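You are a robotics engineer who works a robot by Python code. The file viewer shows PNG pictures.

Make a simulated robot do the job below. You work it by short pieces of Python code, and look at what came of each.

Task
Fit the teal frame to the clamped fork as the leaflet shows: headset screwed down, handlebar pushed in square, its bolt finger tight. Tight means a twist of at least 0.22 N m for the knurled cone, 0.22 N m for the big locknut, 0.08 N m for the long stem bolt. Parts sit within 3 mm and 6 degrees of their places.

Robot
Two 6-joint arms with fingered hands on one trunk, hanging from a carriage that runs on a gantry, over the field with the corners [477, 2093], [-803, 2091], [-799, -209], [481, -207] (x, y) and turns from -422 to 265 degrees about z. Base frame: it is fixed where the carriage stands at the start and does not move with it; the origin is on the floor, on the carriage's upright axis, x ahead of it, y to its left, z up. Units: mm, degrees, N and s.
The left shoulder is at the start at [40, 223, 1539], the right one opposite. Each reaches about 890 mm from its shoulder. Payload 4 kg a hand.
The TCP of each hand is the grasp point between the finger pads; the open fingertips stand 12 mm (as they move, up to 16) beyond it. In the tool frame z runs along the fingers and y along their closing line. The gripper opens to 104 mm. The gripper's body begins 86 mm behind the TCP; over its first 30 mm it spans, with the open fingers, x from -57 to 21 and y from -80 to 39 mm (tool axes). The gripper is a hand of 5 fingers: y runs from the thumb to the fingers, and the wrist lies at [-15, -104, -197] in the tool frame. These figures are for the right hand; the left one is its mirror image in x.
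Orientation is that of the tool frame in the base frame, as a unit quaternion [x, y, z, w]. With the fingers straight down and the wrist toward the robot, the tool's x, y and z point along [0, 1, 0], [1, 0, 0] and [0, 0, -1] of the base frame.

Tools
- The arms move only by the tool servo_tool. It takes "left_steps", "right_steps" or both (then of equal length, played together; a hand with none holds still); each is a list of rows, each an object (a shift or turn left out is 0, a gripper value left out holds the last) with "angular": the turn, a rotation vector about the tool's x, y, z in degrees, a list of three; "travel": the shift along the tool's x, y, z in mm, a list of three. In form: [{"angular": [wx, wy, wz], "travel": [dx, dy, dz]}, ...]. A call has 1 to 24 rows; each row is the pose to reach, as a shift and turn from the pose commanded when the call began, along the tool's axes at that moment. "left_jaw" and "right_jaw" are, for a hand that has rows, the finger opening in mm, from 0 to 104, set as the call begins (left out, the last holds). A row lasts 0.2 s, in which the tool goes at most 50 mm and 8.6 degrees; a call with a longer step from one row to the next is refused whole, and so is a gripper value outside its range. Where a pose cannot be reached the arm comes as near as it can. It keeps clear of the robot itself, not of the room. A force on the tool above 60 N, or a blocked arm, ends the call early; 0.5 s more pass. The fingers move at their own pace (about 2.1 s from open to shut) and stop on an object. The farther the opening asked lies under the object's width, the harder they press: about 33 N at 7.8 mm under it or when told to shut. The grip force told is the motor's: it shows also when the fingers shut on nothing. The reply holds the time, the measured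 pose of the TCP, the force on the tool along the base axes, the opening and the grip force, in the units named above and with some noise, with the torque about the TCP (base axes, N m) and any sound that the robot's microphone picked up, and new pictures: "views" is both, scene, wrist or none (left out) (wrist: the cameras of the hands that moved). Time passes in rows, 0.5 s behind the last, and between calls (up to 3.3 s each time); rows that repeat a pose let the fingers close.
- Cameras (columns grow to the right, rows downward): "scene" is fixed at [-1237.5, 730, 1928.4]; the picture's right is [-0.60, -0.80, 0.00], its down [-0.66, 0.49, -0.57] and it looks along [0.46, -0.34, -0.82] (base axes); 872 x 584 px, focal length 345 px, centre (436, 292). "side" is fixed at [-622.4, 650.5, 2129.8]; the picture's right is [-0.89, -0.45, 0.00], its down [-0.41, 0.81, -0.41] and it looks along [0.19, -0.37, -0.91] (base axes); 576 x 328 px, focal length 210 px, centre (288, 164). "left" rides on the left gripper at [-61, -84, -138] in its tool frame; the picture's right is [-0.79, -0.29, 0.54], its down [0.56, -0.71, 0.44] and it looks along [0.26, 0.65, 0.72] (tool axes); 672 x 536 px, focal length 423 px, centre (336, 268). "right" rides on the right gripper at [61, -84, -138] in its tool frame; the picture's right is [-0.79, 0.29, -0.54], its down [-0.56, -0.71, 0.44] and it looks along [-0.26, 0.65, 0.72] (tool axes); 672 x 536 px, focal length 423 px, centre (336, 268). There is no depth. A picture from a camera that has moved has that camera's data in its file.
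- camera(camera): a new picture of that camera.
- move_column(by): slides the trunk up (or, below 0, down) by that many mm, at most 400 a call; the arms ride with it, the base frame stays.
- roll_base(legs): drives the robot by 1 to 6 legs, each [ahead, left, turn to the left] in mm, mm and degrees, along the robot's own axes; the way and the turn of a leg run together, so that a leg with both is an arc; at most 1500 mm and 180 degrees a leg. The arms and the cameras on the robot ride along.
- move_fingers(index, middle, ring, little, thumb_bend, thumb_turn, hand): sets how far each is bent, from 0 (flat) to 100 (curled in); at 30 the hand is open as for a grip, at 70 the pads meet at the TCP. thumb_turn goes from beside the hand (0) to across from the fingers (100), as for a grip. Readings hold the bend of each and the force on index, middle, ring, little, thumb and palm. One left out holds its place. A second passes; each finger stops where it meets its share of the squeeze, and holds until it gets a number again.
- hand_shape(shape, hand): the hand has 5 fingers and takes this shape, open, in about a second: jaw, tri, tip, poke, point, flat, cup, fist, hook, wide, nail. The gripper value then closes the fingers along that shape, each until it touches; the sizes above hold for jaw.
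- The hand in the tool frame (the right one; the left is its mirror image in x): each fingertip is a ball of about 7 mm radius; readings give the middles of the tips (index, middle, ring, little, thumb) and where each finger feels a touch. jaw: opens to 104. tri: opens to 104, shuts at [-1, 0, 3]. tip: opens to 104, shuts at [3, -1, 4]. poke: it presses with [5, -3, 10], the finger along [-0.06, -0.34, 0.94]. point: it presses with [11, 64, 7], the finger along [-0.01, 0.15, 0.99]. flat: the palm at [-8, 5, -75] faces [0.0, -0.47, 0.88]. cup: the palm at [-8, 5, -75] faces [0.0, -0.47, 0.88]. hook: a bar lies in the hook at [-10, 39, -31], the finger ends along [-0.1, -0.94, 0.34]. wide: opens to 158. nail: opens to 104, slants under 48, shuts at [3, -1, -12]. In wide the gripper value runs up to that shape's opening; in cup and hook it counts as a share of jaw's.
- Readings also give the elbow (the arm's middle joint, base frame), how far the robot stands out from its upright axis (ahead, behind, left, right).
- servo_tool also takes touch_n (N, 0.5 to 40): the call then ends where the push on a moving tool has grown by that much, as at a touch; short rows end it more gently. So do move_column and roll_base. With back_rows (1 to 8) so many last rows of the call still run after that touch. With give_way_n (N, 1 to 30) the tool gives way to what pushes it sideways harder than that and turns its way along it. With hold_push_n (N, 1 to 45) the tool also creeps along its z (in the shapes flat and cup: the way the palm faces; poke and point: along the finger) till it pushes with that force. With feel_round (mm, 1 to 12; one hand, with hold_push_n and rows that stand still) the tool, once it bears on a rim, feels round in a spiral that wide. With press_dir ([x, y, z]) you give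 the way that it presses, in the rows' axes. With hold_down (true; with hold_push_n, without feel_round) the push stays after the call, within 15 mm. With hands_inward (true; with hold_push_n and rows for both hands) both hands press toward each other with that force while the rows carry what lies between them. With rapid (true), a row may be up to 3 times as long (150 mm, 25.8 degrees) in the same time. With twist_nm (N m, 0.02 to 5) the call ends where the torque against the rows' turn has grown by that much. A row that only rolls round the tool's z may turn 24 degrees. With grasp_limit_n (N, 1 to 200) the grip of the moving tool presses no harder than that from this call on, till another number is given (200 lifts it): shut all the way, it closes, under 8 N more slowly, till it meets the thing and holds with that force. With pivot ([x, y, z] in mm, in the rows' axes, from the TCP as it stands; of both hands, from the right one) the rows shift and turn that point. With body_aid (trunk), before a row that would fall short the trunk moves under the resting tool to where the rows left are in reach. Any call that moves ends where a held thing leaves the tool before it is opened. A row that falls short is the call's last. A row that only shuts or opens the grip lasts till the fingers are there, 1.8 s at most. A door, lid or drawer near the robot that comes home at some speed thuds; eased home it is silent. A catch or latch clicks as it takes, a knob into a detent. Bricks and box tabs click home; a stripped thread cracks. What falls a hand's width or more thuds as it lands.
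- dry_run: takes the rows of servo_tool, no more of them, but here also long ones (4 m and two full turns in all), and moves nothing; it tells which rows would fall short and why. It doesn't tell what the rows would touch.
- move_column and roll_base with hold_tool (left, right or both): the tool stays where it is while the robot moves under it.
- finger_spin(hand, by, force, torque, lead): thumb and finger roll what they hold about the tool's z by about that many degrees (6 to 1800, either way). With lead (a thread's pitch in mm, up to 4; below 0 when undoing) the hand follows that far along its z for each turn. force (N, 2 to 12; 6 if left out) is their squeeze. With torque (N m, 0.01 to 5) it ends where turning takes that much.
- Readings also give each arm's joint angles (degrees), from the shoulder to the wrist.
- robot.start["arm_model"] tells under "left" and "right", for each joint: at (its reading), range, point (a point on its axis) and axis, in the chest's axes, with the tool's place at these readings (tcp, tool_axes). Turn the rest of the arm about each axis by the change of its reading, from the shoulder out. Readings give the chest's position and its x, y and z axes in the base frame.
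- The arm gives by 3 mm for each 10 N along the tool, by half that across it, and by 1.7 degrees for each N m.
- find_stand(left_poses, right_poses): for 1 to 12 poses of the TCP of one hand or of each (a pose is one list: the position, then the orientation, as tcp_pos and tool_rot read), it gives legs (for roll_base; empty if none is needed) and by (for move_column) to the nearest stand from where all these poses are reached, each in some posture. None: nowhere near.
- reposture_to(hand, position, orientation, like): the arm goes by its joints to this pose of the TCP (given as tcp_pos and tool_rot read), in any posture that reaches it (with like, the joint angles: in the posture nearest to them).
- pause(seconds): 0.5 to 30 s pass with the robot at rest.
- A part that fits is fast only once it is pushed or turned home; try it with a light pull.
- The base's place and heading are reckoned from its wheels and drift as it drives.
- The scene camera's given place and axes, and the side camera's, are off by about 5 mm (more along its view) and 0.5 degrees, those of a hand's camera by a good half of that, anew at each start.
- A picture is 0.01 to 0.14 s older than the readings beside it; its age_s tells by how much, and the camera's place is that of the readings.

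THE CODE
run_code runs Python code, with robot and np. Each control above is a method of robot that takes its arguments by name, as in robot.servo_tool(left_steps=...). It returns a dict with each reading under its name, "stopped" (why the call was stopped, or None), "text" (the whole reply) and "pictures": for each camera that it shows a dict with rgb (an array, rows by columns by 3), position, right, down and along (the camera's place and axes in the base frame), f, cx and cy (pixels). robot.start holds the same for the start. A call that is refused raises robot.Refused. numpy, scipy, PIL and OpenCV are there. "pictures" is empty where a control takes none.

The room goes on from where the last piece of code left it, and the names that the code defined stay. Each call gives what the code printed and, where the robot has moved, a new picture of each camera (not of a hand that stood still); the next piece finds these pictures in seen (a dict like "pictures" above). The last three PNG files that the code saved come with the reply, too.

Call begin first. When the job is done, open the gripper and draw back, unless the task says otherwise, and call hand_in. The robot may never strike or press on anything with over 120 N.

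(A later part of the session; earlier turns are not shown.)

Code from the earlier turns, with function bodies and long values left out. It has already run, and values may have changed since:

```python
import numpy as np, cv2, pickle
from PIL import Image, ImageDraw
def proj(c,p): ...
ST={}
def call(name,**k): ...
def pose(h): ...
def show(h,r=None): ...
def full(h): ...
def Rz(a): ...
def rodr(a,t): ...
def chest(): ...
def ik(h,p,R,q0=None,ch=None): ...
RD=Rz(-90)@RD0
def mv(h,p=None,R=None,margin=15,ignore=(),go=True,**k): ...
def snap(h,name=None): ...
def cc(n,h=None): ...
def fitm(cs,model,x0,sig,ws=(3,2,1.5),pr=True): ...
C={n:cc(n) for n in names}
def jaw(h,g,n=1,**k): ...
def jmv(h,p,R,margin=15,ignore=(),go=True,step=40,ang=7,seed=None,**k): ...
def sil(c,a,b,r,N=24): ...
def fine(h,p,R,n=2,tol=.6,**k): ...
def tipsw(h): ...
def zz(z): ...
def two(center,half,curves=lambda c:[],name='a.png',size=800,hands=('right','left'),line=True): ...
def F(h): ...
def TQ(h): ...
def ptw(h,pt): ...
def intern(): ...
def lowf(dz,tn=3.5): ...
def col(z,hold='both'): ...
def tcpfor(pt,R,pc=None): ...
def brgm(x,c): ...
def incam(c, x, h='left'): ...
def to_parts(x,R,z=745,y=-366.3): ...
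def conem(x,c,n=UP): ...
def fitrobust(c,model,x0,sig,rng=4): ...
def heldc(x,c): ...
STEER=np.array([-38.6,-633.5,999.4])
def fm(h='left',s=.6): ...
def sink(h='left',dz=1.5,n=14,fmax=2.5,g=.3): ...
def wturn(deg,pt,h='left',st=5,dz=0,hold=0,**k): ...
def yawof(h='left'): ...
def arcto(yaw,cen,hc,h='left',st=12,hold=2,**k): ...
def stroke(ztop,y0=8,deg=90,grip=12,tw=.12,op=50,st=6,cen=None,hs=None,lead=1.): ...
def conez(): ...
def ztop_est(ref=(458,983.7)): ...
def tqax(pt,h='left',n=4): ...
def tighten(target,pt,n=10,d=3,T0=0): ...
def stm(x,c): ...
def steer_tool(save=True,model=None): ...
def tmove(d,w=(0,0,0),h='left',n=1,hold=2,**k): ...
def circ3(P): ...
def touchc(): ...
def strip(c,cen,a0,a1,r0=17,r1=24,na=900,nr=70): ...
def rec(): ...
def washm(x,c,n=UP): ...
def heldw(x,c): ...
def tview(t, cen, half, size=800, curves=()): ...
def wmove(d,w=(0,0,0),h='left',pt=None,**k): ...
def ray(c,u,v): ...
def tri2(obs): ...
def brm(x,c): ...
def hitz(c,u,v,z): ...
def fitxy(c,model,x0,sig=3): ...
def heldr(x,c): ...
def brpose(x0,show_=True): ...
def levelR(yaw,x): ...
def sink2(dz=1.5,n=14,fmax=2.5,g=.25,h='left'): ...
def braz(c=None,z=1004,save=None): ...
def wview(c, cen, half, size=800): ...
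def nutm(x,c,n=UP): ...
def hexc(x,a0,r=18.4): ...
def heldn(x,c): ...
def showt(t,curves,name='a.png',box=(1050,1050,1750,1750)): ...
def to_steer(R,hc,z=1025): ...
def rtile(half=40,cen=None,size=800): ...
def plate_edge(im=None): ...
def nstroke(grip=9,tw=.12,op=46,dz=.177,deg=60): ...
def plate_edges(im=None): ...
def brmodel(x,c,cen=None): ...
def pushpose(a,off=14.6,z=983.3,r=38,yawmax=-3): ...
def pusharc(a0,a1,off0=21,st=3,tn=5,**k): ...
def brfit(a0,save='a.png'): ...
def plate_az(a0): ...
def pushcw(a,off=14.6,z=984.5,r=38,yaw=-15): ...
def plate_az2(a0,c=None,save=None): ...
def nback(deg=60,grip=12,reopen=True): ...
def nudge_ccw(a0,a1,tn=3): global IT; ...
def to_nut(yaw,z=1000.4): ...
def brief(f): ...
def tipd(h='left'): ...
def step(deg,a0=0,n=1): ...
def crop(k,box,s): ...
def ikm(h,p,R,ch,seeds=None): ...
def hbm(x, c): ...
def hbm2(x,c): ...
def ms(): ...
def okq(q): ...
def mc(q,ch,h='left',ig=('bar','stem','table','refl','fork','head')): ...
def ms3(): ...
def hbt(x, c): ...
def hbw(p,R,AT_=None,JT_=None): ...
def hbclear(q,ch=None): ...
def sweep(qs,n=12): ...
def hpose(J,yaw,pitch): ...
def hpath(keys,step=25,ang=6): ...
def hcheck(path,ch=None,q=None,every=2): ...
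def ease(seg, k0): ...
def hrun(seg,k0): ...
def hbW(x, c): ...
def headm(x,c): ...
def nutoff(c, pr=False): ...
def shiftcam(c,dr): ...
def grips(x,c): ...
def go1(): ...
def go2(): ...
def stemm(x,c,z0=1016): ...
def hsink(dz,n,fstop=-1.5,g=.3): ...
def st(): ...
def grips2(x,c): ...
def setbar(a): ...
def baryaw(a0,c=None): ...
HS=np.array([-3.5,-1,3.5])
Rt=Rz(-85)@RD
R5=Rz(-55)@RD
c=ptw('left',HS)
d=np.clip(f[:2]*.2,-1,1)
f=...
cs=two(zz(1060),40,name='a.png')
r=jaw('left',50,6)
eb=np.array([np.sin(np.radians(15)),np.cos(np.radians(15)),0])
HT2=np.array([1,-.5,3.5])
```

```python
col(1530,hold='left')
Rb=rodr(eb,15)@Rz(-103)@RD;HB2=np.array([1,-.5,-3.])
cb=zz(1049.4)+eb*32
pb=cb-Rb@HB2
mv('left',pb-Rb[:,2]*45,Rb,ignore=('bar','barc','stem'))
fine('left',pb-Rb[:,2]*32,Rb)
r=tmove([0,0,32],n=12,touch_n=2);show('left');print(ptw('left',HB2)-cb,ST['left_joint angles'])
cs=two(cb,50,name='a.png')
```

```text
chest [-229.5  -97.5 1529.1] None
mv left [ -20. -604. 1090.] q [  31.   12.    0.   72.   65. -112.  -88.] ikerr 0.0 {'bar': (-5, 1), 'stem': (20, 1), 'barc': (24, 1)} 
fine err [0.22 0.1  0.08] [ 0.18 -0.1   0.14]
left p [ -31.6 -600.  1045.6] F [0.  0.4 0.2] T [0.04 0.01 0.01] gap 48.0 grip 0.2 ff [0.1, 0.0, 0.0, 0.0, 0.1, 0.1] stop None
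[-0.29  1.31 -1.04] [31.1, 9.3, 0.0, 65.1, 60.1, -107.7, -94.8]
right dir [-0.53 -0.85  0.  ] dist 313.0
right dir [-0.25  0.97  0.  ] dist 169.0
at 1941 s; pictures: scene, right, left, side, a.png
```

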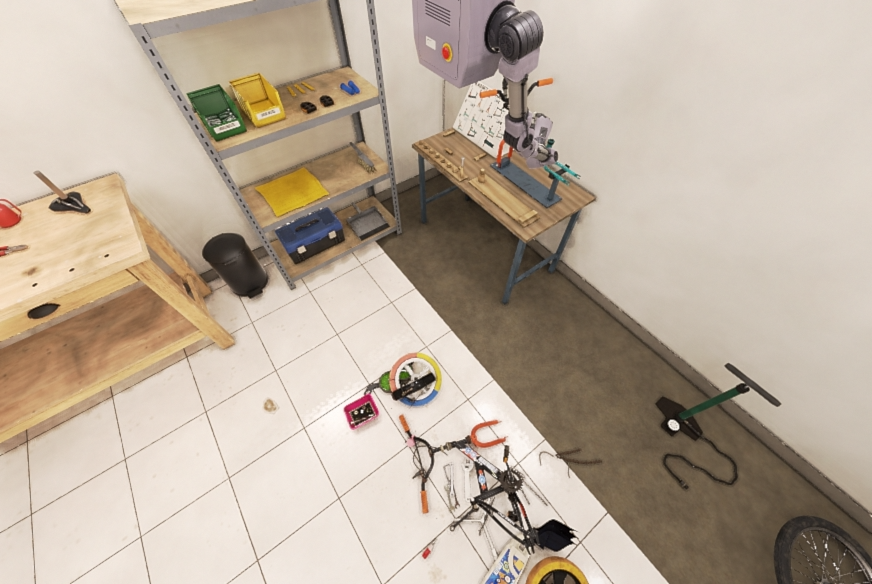

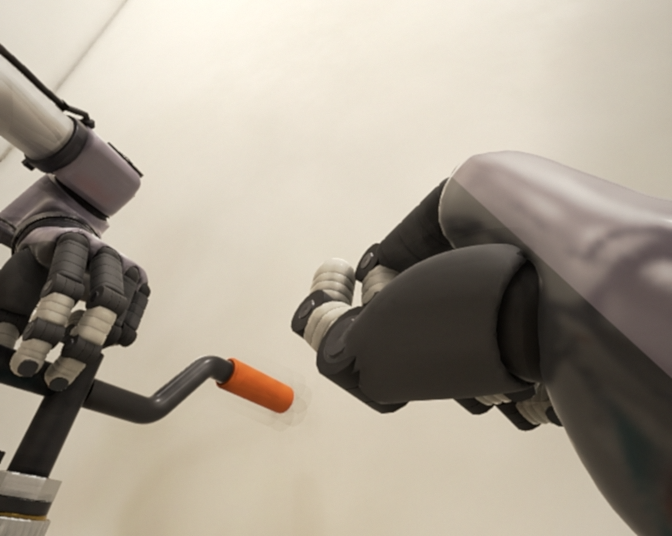

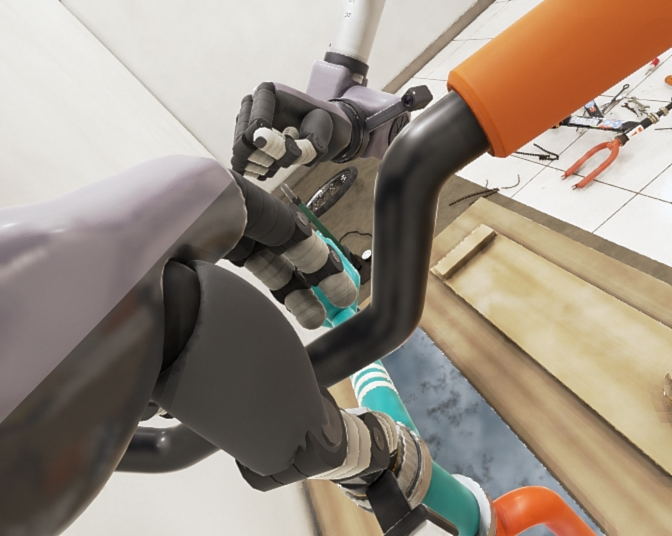

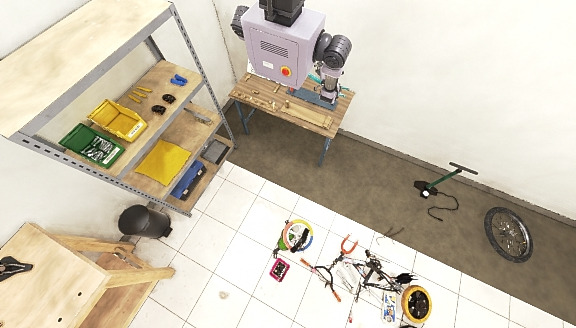

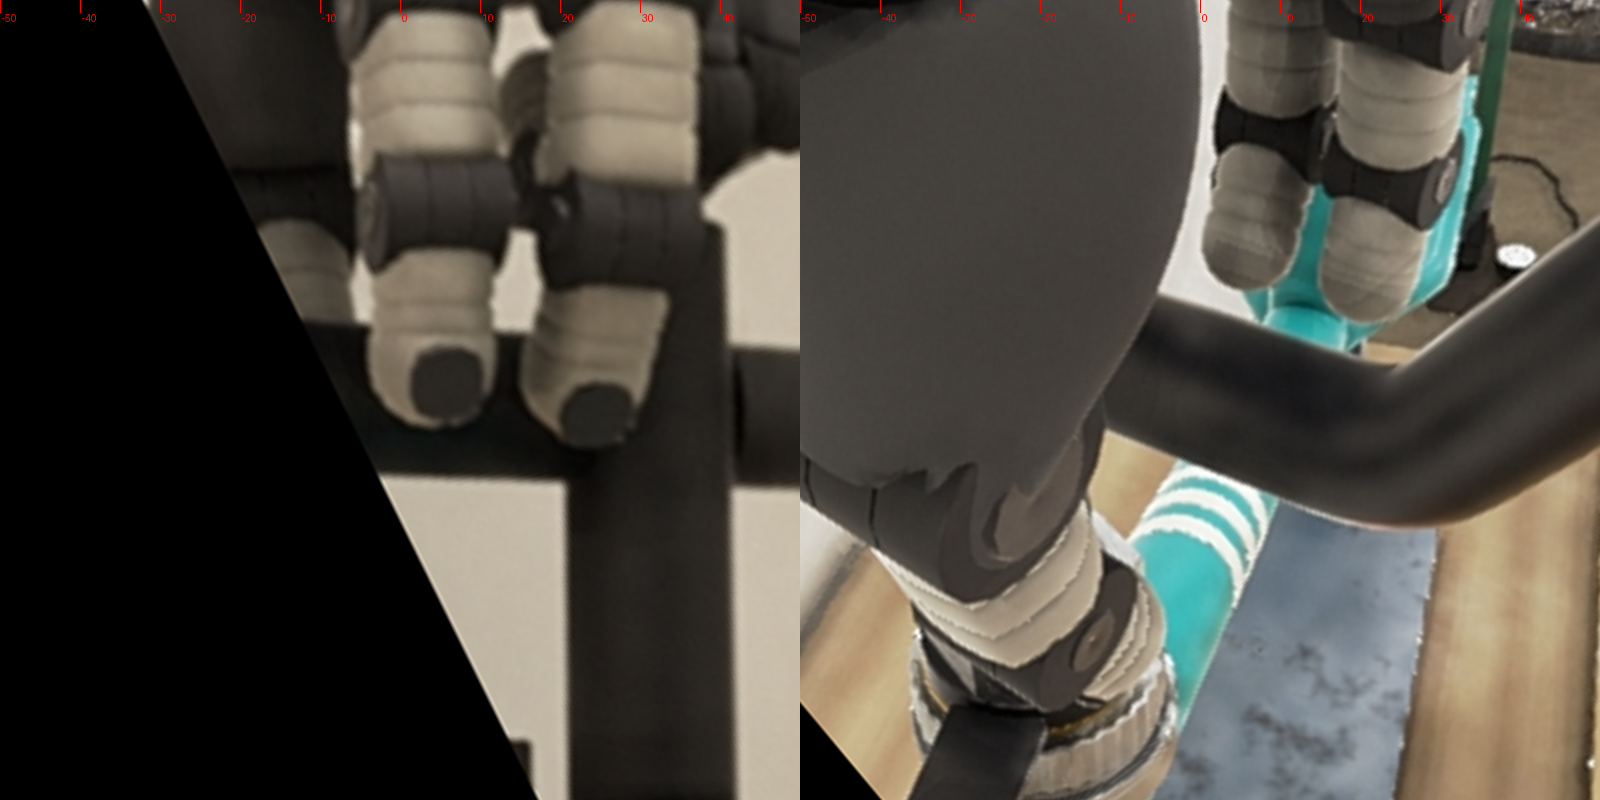

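```python
import inspect
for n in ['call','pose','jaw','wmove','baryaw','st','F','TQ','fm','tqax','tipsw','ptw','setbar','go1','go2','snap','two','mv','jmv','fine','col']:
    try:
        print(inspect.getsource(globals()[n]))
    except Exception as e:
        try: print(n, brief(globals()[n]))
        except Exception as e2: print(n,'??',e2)
```

```text
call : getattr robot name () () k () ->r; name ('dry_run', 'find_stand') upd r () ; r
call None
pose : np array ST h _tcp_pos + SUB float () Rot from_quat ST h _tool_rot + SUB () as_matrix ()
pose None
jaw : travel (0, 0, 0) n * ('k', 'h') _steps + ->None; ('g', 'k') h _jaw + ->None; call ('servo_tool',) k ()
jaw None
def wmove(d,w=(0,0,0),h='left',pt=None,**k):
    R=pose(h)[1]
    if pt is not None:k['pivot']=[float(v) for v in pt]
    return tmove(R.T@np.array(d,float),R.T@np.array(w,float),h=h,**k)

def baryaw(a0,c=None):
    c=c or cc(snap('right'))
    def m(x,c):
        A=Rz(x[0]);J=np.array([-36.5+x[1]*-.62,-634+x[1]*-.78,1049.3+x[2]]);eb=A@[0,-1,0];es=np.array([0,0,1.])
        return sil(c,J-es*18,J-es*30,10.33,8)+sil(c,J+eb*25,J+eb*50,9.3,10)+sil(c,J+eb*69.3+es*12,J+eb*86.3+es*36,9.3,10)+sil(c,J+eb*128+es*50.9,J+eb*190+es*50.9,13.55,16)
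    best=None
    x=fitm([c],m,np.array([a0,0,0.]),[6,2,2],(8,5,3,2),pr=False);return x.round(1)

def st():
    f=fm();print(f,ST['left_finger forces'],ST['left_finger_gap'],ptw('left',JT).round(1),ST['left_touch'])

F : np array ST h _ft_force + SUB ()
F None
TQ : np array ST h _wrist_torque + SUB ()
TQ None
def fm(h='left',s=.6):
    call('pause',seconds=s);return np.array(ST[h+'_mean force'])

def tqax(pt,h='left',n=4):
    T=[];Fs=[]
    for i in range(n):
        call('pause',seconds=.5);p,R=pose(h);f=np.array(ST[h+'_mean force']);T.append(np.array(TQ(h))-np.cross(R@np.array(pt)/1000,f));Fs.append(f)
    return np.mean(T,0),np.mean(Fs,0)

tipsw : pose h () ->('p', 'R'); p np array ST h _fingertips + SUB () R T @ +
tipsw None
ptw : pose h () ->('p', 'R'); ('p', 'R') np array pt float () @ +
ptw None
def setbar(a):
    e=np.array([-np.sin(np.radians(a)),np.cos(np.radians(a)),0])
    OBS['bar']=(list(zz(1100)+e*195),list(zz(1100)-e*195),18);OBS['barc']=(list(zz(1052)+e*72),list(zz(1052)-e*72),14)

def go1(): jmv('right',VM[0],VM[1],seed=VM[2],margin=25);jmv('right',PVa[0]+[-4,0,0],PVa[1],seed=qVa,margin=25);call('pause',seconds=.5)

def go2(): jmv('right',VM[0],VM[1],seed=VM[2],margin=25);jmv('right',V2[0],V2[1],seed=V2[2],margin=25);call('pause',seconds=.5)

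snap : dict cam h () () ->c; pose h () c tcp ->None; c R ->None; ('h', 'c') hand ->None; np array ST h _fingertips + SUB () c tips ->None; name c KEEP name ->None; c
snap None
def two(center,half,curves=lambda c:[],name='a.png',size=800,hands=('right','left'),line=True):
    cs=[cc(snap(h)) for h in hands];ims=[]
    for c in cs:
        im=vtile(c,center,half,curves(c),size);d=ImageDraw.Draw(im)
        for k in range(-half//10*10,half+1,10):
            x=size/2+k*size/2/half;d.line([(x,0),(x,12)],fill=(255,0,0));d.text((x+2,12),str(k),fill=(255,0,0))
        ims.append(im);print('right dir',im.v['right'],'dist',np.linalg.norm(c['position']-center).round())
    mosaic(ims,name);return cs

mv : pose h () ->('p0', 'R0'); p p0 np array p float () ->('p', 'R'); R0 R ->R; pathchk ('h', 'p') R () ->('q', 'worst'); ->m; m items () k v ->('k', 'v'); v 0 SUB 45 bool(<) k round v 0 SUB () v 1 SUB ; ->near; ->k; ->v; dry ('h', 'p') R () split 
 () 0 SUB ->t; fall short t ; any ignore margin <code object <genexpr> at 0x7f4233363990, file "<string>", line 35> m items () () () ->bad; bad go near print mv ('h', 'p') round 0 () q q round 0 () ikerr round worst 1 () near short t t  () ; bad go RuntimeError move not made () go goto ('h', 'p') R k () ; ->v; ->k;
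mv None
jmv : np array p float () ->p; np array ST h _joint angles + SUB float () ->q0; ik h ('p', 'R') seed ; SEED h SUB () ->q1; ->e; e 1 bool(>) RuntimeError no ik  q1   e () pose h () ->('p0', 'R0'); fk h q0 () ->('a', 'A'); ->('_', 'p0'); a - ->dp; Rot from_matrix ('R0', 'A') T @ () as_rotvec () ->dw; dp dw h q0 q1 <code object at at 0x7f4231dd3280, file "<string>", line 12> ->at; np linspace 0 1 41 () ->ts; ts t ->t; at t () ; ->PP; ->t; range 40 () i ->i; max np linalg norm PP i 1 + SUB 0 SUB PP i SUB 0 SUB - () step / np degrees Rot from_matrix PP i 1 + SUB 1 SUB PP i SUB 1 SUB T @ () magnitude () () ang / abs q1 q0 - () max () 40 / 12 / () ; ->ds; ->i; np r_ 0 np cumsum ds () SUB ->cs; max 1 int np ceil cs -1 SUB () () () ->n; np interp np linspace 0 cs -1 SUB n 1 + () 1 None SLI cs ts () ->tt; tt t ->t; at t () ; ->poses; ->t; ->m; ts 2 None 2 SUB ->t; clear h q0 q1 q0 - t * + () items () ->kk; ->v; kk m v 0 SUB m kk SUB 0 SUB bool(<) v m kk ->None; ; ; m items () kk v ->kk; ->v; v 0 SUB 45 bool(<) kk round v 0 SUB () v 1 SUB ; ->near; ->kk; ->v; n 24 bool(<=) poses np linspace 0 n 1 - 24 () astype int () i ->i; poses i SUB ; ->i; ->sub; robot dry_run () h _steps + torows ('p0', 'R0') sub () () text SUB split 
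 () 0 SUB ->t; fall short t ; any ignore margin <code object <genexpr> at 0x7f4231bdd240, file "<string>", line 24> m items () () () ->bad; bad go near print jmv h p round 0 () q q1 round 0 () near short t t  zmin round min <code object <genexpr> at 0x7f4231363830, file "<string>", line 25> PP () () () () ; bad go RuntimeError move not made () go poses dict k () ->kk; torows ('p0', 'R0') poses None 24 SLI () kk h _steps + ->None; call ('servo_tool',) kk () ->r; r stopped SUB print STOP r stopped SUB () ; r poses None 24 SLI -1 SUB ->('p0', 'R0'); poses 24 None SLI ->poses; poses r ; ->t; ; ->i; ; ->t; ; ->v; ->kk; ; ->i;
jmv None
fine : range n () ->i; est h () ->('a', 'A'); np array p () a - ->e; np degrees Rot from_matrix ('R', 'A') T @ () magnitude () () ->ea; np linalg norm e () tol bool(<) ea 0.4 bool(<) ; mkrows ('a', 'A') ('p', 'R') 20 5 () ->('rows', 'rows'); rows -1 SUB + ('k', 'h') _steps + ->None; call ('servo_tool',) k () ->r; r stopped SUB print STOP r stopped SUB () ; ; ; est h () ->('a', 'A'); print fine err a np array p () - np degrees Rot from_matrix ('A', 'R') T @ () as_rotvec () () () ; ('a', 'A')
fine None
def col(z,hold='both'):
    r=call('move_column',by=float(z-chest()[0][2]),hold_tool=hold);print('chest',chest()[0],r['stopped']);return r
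at 1941 s; pictures: none, as the robot has not moved
```

```python
print(pose('left'),ST['left_joint angles'],ST['left_finger_gap'])
print(tipsw('left').round(1))
print(fm())
print(brief(tmove))
cl=snap('left');cr=snap('right')
Image.fromarray(np.hstack([cl['rgb'],cr['rgb']])).save('a.png')
```

```text
(array([ -31.6, -600. , 1045.6]), array([[-0.22, -0.94, -0.25],
       [-0.97,  0.21,  0.07],
       [-0.01,  0.26, -0.97]])) [31.1, 9.3, 0.0, 65.1, 60.1, -107.7, -94.8] 48.0
[[ -59.4 -585.7 1049.2]
 [ -63.7 -603.3 1049. ]
 [ -16.9 -630.5 1097.3]
 [ -17.1 -647.1 1102.6]
 [  -2.1 -606.7 1035.2]]
[-0.06 -0.11  0.24]
tmove : range n () i v ->('i', 'd'); v ->v; float v () i 1 + * n / ; ->v; w v ->v; float v () i 1 + * n / ; ->v; ('travel', 'angular') ; ->rows; ->i; ->v; ('rows', 'rows') -1 SUB hold * + ('k', 'h') _steps + ->None; call ('servo_tool',) k () ->r; r stopped SUB print STOP r stopped SUB None 110 SLI () ; r ; ->v; ; ->v; ; ->v; ->i;
None
at 1942 s; pictures: scene, side, a.png
```

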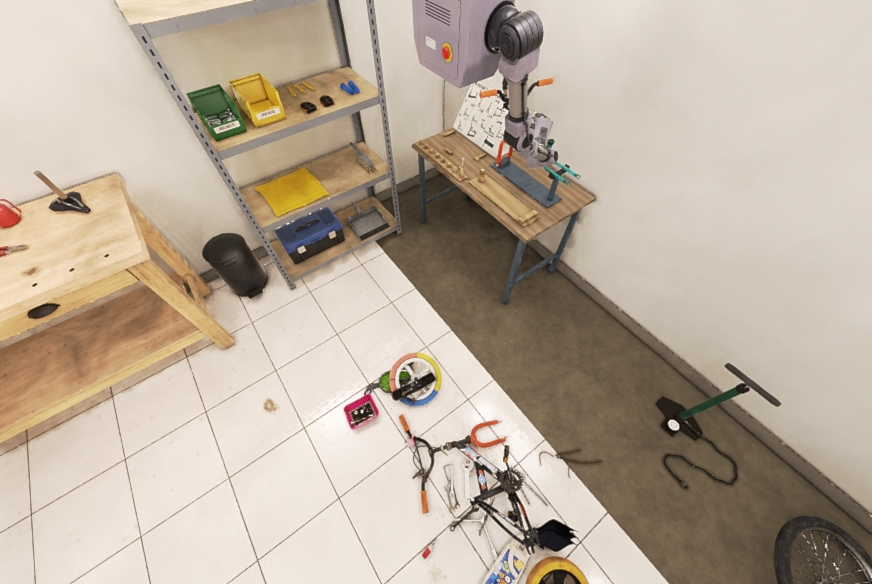

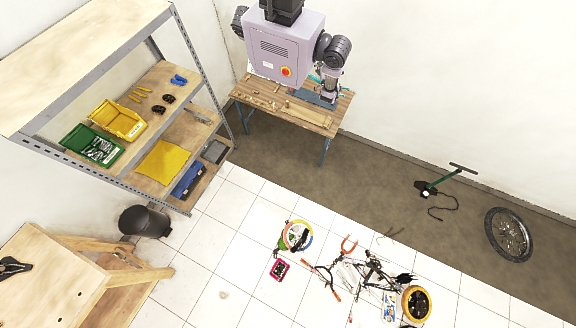

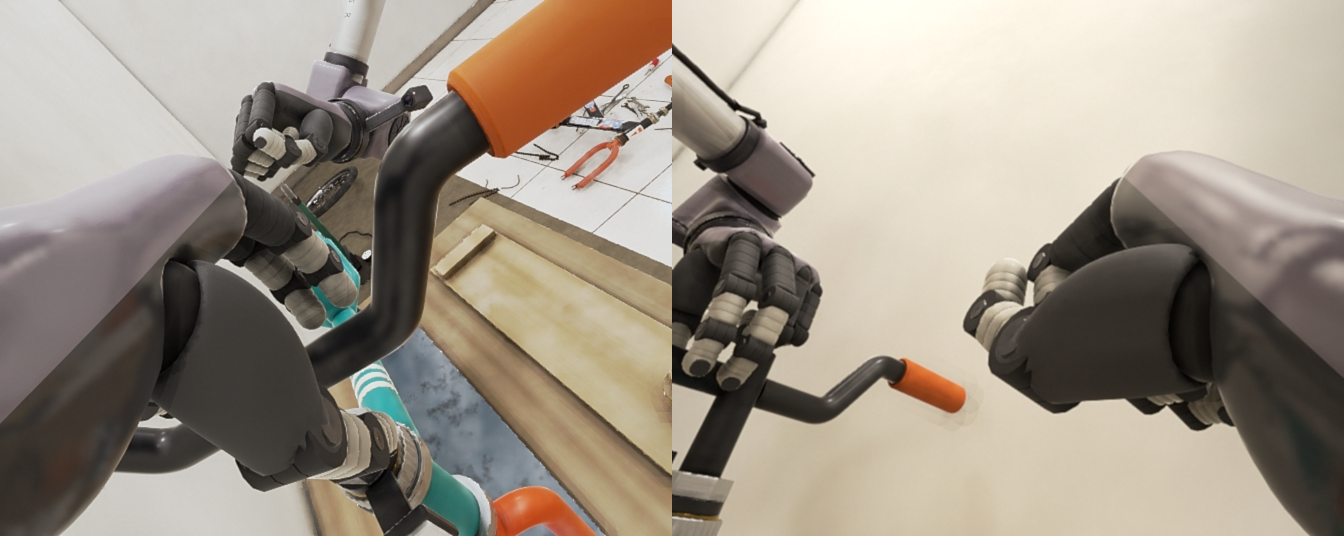

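```python
r=jaw('left',26,6);print(r.get('heard'),fm(),ST['left_finger forces'],ST['left_finger_gap'])
r=jaw('left',5,10,grasp_limit_n=32);print(r.get('heard'),fm(),ST['left_finger forces'],ST['left_finger_gap'],ST['left_touch'])
print(tipsw('left').round(1));print(tqax(HB2))
print([k for k in r.keys()])
```

```text
None [-0.07 -0.06  0.49] [0.1, 0.1, 0.1, 0.0, 0.1, 0.1] 25.6
None [ 0.6  -0.93 -1.27] [5.8, 5.6, 0.1, 0.0, 11.9, 0.1] 7.4 [[-6.4, 7.1, -2.0], [10.0, 6.4, -0.5], None, None, [-0.5, -9.8, -2.5]]
[[ -39.7 -592.  1042.5]
 [ -43.8 -607.8 1042.4]
 [ -16.3 -632.1 1105.8]
 [ -17.3 -648.8 1110.6]
 [ -20.2 -603.2 1038.6]]
(array([-0.  , -0.01, -0.02]), array([ 0.18, -0.78, -0.54]))
['stopped', 'text', 'clock', 'left_tcp_pos', 'left_tool_rot', 'left_ft_force', 'left_mean force', 'left_wrist_torque', 'left_finger_gap', 'left_gripper_force', 'left_shape', 'left_bend', 'left_finger forces', 'left_fingertips', 'left_touch', 'left_joint angles', 'left_elbow', 'right_tcp_pos', 'right_tool_rot', 'right_ft_force', 'right_mean force', 'right_wrist_torque', 'right_finger_gap', 'right_gripper_force', 'right_shape', 'right_bend', 'right_finger forces', 'right_fingertips', 'right_joint angles', 'right_elbow', "left joints allow a turn about the tool's z of", 'trunk travel left (down, up)', 'robot x, y, heading', 'stands out', 'chest position', 'chest axes', 'pictures']
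at 1951 s; pictures: scene, left, side
```

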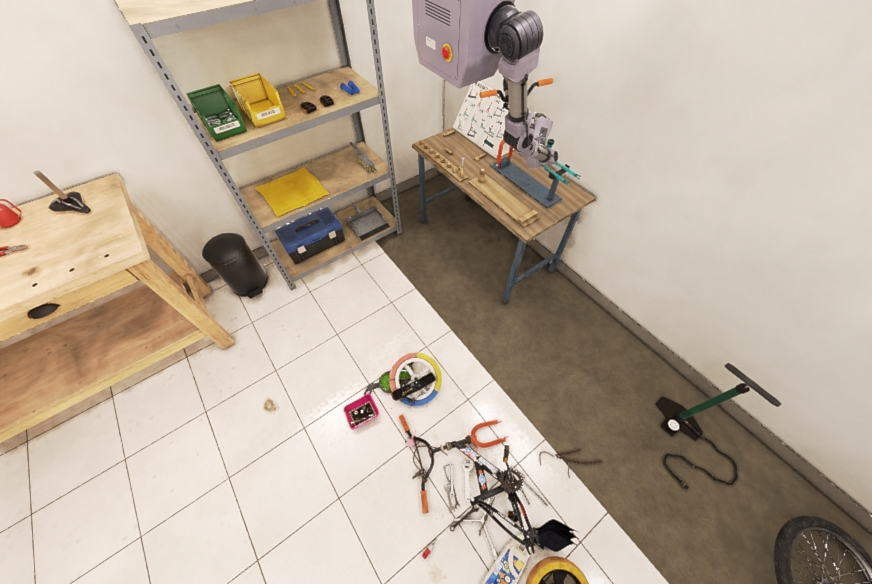

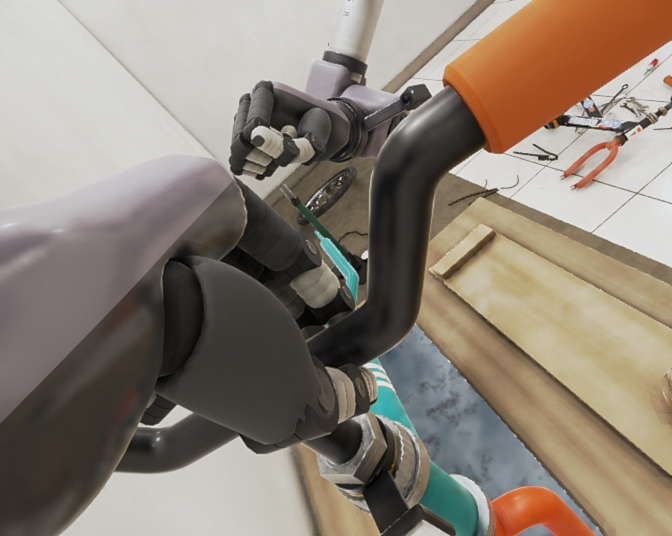

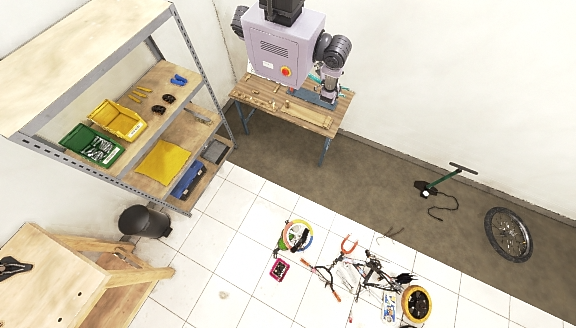

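```python
r=jaw('left',0,10,grasp_limit_n=40);print(r.get('heard'),fm(),ST['left_finger forces'],ST['left_finger_gap'],ST['left_touch'],ST['left_gripper_force'])
print(tipsw('left').round(1));print(tqax(HB2),ST['left_bend'])
```

```text
None [ 1.82 -1.47 -4.2 ] [13.4, 13.5, 7.3, 0.2, 32.8, 0.0] 5.7 [[-5.7, 8.1, -2.3], [9.5, 5.8, -0.3], [27.4, 16.3, -29.2], None, [0.7, -8.7, -3.2]] 33.0
[[ -38.7 -592.9 1042.2]
 [ -43.5 -608.6 1042.4]
 [ -17.7 -632.8 1104.9]
 [ -17.7 -648.9 1109.9]
 [ -22.2 -603.7 1038.7]]
(array([-0.1 ,  0.11, -0.14]), array([ 1.94, -1.54, -3.87])) [70.0, 70.0, 100.0, 100.0, 66.0, 100.0]
at 1955 s; pictures: scene, side
```

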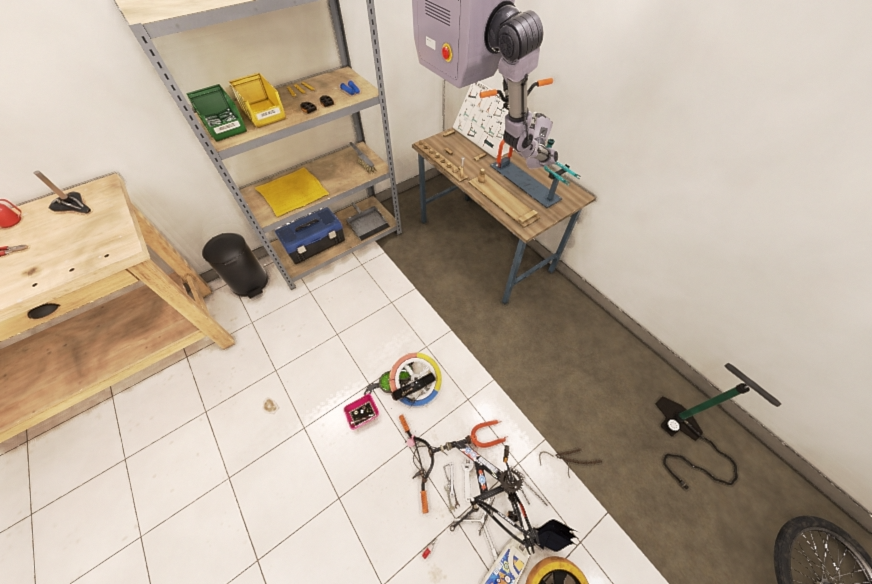

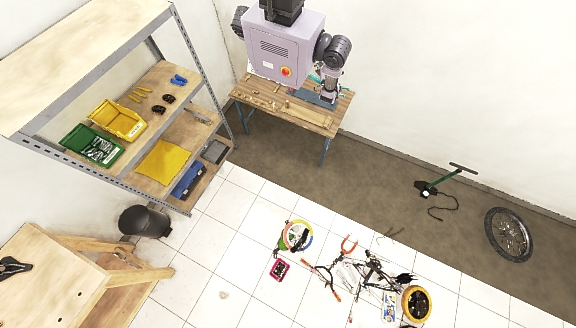

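```python
p0=pose('left')[0].copy()
for i in range(8):
    r=wmove([0,0,1.0],n=1,hold=2)
    hd=r.get('heard')
    print(i,hd,np.round(ST['left_mean force'],1),np.round(TQ('left'),2),(pose('left')[0]-p0).round(1),ST['left_finger forces'],ST['left_finger_gap'],ST['left_touch'][4])
    if hd or r['stopped'] or ST['left_mean force'][2]<-24: break
```

```text
0 None [ 1.3 -1.6 -3.6] [-0.07  0.12 -0.15] [0. 0. 0.] [13.5, 13.5, 7.5, 0.1, 32.9, 0.1] 5.7 [0.1, -8.8, -3.8]
1 None [ 3.2 -3.1 -8.6] [-0.02  0.1  -0.1 ] [-0.2  0.2  0.2] [13.7, 13.8, 4.8, 0.0, 34.1, 0.1] 5.8 [0.3, -9.6, -4.6]
2 None [  2.8  -6.5 -12.9] [0.08 0.09 0.01] [0.5 2.3 0.1] [14.8, 12.8, 2.5, 0.1, 35.3, 0.0] 5.2 [0.7, -9.0, -4.0]
3 pop [-0.3 -2.4 -5.3] [-0.07  0.07 -0.05] [-0.7 -0.2  5.2] [14.7, 12.5, 8.3, 0.0, 31.8, 0.0] 5.2 [-0.1, -8.7, -5.6]
at 1958 s; pictures: scene, left, side
```

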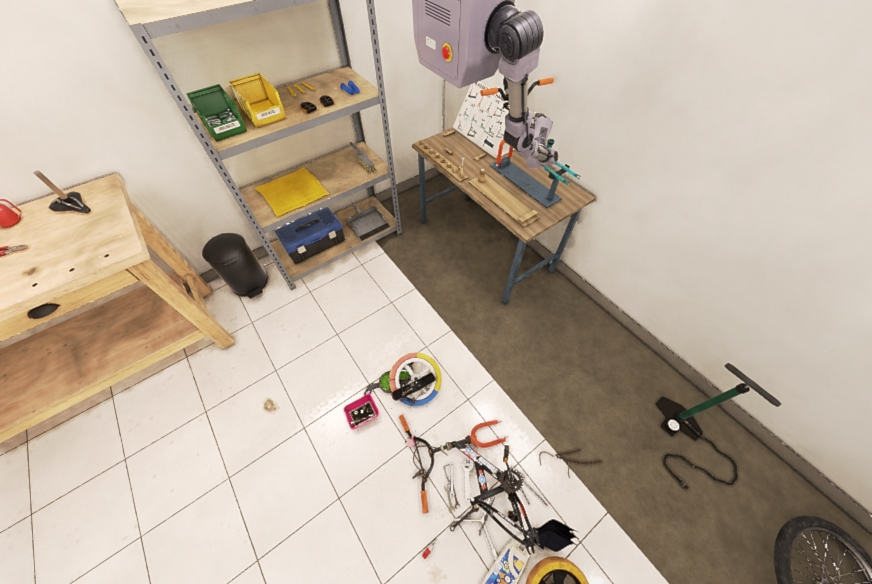

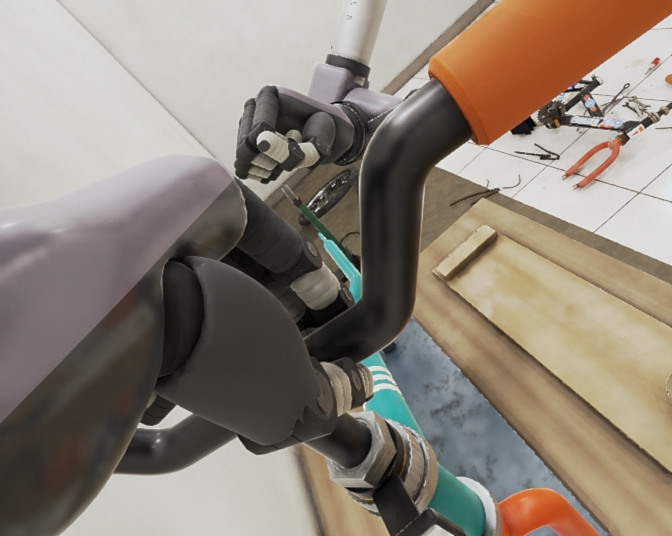

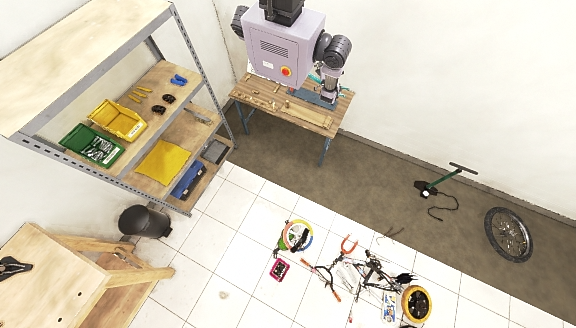

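```python
r=wmove([0,0,4.0],n=4,hold=2);print(r.get('heard'),fm(),(pose('left')[0]-p0).round(1),ST['left_finger forces'])
def barm(x,c):
    A=Rz(x[0]);J=np.array([-36.5+x[1]*-.62,-634+x[1]*-.78,1049.3+x[2]]);eb=A@[0,-1,0];es=np.array([0,0,1.])
    return sil(c,J-es*18,J-es*30,10.33,8)+sil(c,J+eb*25,J+eb*50,9.3,10)+sil(c,J+eb*69.3+es*12,J+eb*86.3+es*36,9.3,10)+sil(c,J+eb*128+es*50.9,J+eb*190+es*50.9,13.55,16)
def baryaw2(a0,z0,c=None):
    c=c or cc(snap('right'))
    x=fitm([c],barm,np.array([a0,0,z0],float),[6,2,3],(8,5,3,2),pr=False);return x.round(1)
c=cc(snap('right'))
for z0 in (3,6,9): print(baryaw2(-15,z0,c))
print(brief(fitm));print(brief(sil))
Image.fromarray(c['rgb']).save('a.png')
```

```text
None [-1.03 -2.14 -5.99] [-1.1 -0.4  8.9] [14.9, 13.0, 11.8, 0.0, 32.4, 0.0]
[-14.9   3.4   8.4]
[-14.8   3.4   8.5]
[-13.7   3.5   9.7]
fitm : np array x0 float () ->('x', 'x'); copy () ->x0; np array sig float () ->sig; ws ->w; cs c P ->c; model ('x', 'c') () P ->P; edges ('c', 'P') w np linalg norm P 0 SUB P -1 SUB - () 2.5 np linalg norm P 0 SUB P 1 SUB - () * < () ; ->P; ; ->P; ->c; ->E; E cs model sig x0 <code object fun at 0x7f4231bc0b70, file "<string>", line 33> ->fun; least_squares ('fun', 'x') cauchy 0.6 ('loss', 'f_scale') () ->('s', 's'); x ->x; ; pr print fit x res round np median abs s fun len x () None SLI () () 2 () len s fun () () ; x ; ->P; ; ->P; ->c;
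None
sil : np array a float () ->a; np array b float () ->('b', 'b'); a - np linalg norm ('b', 'a') - () / ->('ax', 'c'); position SUB a - ->('v', 'v'); ('ax', 'v') ax @ * - ->v; np linalg norm v () ->('D', 'v'); D /= ->v; np cross ('ax', 'v') () ->('u', 'r'); D / ->k; (1, -1) s ->s; np linspace ('a', 'b') N () ('r', 'k') v * s np sqrt 1 ('k', 'k') * - () * u * + * + ; ->s; ; ->s;
None
at 1960 s; pictures: scene, left, side, a.png
```

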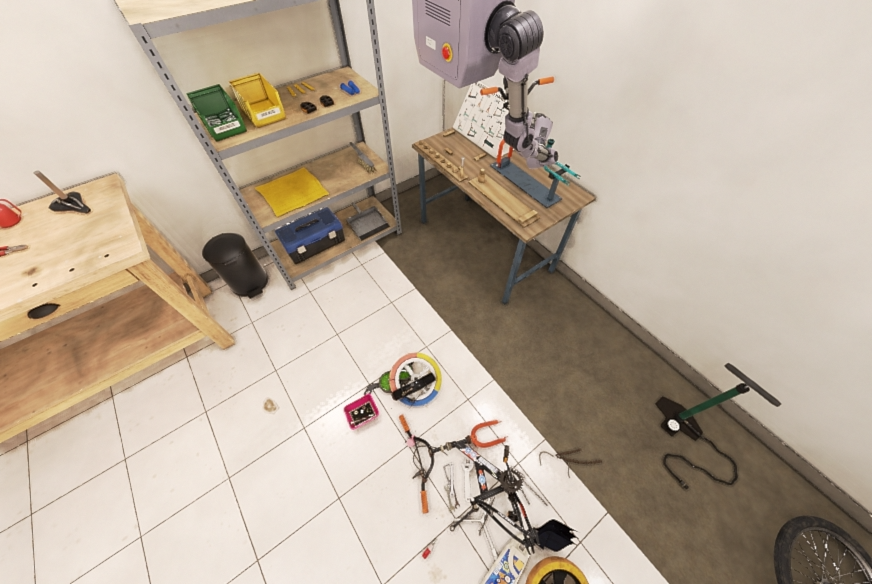

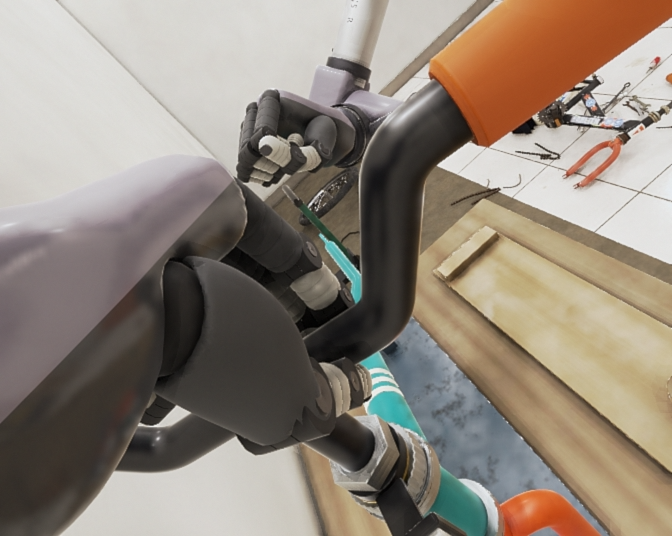

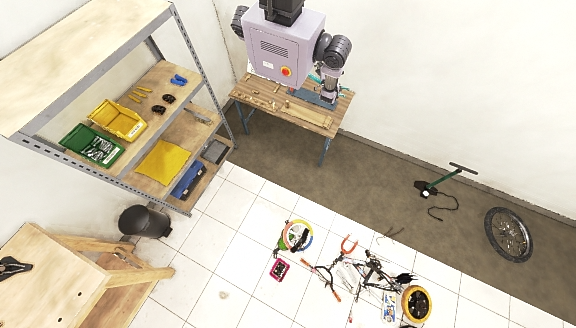

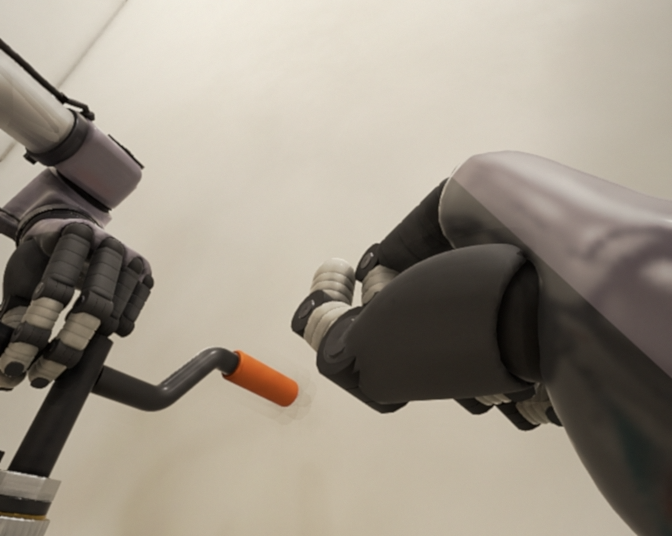

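```python
a=-14.8
for k in range(3):
    p,R=pose('left');pv=R.T@(zz(1058)-p)
    r=wmove([0,0,0],[0,0,4.8],pt=pv,n=5,hold=2,twist_nm=0.5)
    a+=4.8
    T,Fv=tqax(pv,n=2)
    x=baryaw2(a,8.5);a=x[0]
    print(r.get('heard'),r['stopped'],x,T.round(2),Fv.round(1),ST['left_finger forces'],ST['left_joint angles'])
    if r.get('heard') or r['stopped']:break
```

```text
None None [-9.3  3.4  9.6] [-0.37  0.15 -0.09] [ 0.4 -0.9 -4.7] [14.1, 13.1, 13.2, 0.0, 32.5, 0.0] [27.7, 10.1, 0.0, 71.7, 62.2, -104.9, -89.2]
None None [-5.8  3.3  9.4] [-0.48  0.17 -0.12] [ 2.3  0.2 -6. ] [14.2, 13.2, 13.9, 0.0, 33.6, 0.0] [24.8, 10.5, 0.0, 76.3, 62.7, -101.5, -84.8]
None None [-0.1  3.   9.5] [-0.59  0.14 -0.06] [-0.5 -2.2 -6.7] [15.5, 13.6, 13.4, 0.0, 31.0, 0.1] [22.4, 10.9, 0.0, 79.8, 63.2, -98.1, -80.7]
at 1968 s; pictures: scene, left, side
```

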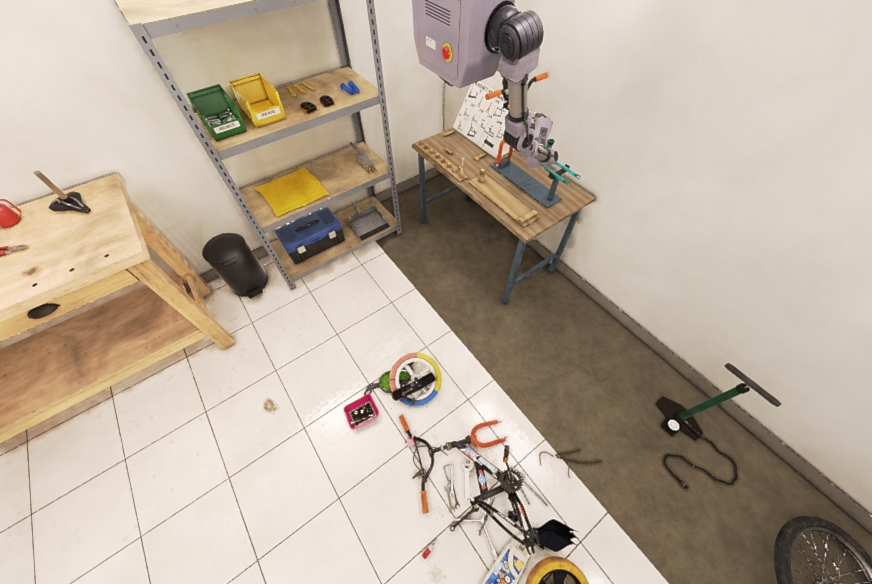

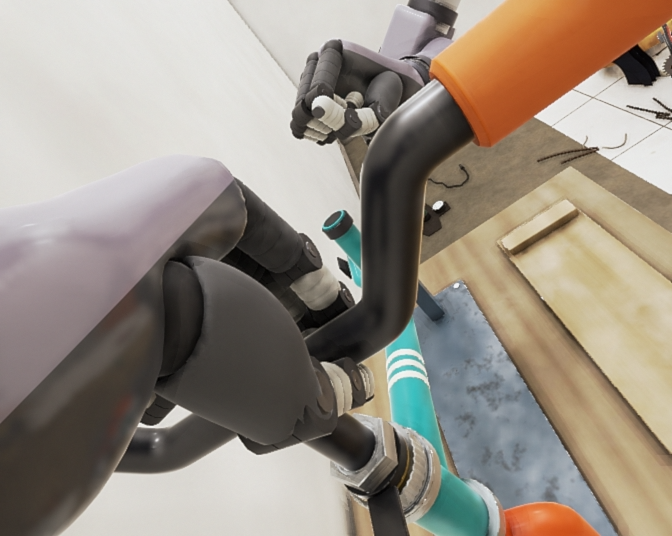

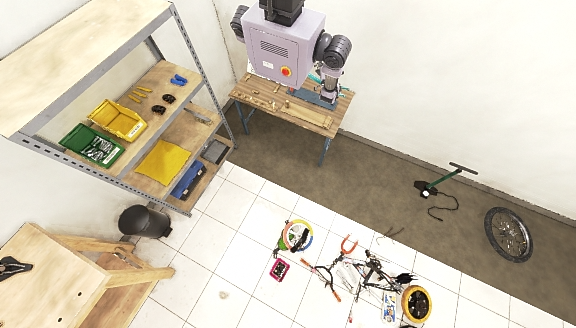

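```python
p,R=pose('left');pv=R.T@(zz(1058)-p)
r=wmove([0,0,0],[-0.7,0.15,0],pt=pv,n=2,hold=2)
T,Fv=tqax(pv,n=2);print(r.get('heard'),T.round(2),Fv.round(1),ST['left_finger forces'],baryaw2(0,9.5),baryaw2(0,9.5))
```

```text
None [-0.47  0.15 -0.03] [ 0.2 -1.1 -5. ] [15.6, 13.4, 16.1, 0.0, 31.4, 0.0] [0.8 3.  9.2] [0.8 3.  9.2]
at 1970 s; pictures: scene, side
```

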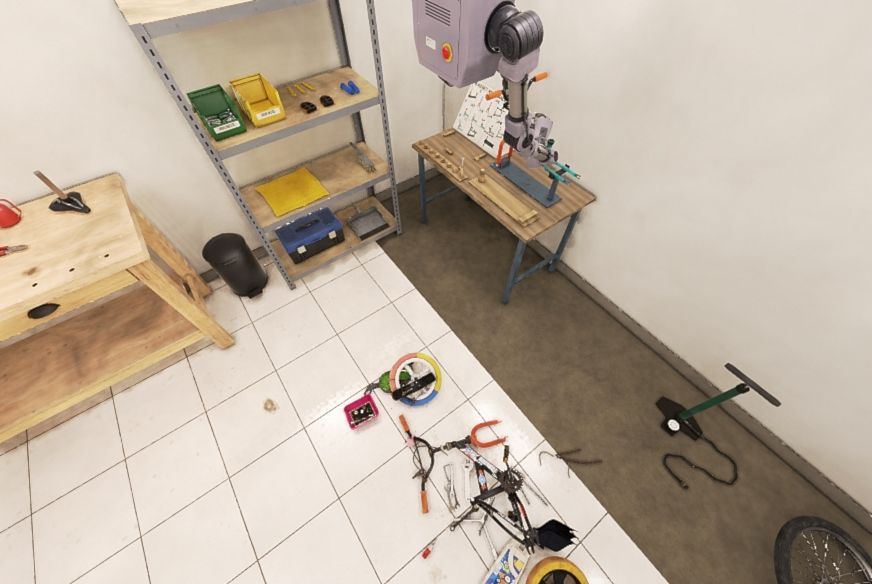

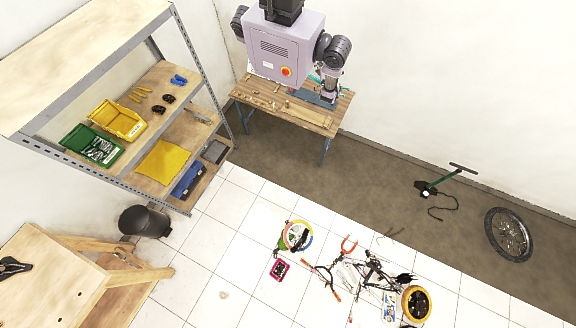

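```python
p,R=pose('left');pv=R.T@(zz(1058)-p)
r=wmove([0,0,0],[-1.0,0.2,-0.5],pt=pv,n=2,hold=2)
T,Fv=tqax(pv,n=2);print(r.get('heard'),T.round(2),Fv.round(1),ST['left_finger forces'],baryaw2(0,9.5))
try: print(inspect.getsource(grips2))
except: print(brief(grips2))
```

```text
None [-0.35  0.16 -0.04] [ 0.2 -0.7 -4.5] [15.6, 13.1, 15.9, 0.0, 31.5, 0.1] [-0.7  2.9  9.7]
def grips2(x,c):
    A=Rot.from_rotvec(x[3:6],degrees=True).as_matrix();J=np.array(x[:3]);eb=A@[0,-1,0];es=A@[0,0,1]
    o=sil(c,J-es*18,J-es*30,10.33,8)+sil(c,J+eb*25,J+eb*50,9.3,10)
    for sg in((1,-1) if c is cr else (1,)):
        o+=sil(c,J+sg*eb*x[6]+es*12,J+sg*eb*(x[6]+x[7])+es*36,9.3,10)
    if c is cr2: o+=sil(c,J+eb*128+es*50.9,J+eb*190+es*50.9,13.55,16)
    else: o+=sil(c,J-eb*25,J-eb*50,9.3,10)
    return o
at 1972 s; pictures: scene, side
```

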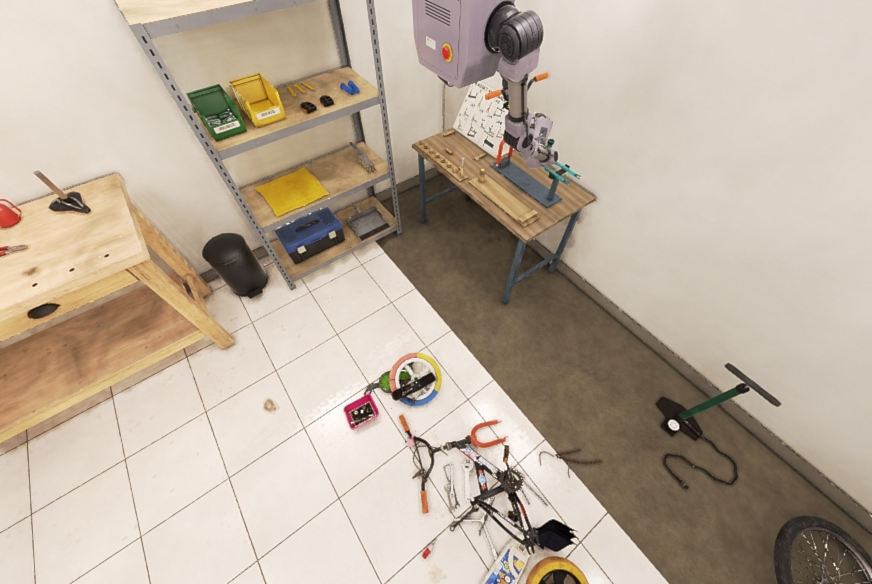

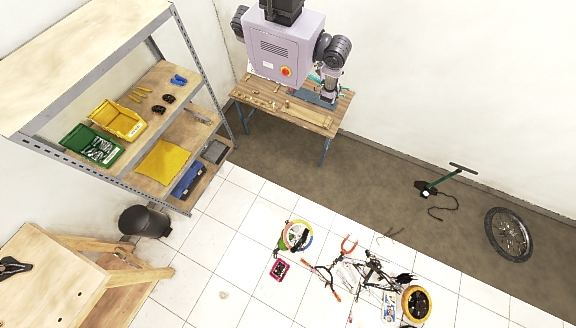

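```python
cs=snap('scene') if False else robot.camera(camera='scene')['pictures']['scene']
def ovl(cs,zg,name='a.png',box=(470,55,570,125),S=10):
    im=Image.fromarray(cs['rgb']).crop(box).resize(((box[2]-box[0])*S,(box[3]-box[1])*S),Image.BICUBIC);d=ImageDraw.Draw(im)
    for a,colr in((0,(0,255,0)),(6,(0,0,255)),(-6,(255,0,255))):
        e=np.array([-np.sin(np.radians(a)),np.cos(np.radians(a)),0])
        for s in(1,-1):
            P=[proj(cs,zz(zg)+e*s*b) for b in(117,200)]
            d.line([((np.ravel(q)[0]+.5-box[0])*S,(np.ravel(q)[1]+.5-box[1])*S) for q in P],fill=colr)
    im.save(name)
ovl(cs,1109.5)
def gripyaw(cs,zg):
    rgb=cs['rgb'].astype(float);out=[]
    for s in(1,-1):
        u=np.ravel(proj(cs,zz(zg)+np.array([0,s*158,0])));u0,v0=int(u[0]),int(u[1])
        w=rgb[v0-12:v0+13,u0-16:u0+17];m=np.clip((w[...,0]-w[...,2]-45)/70,0,1)
        yy,xx=np.mgrid[v0-12:v0+13,u0-16:u0+17];cu,cv=(m*xx).sum()/m.sum(),(m*yy).sum()/m.sum()
        out.append((cu,cv))
    return out
g=gripyaw(cs,1109.5);print(g)
print(brief(hitz))
```

```text
[(np.float64(492.75459778183347), np.float64(94.08577846413029)), (np.float64(541.4148244473344), np.float64(76.28274196544679))]
hitz : ray ('c', 'u') v () ->('o', 'd'); ('o', 'd') ('z', 'o') 2 SUB - * d 2 SUB / +
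None
at 1972 s; pictures: a.png
```

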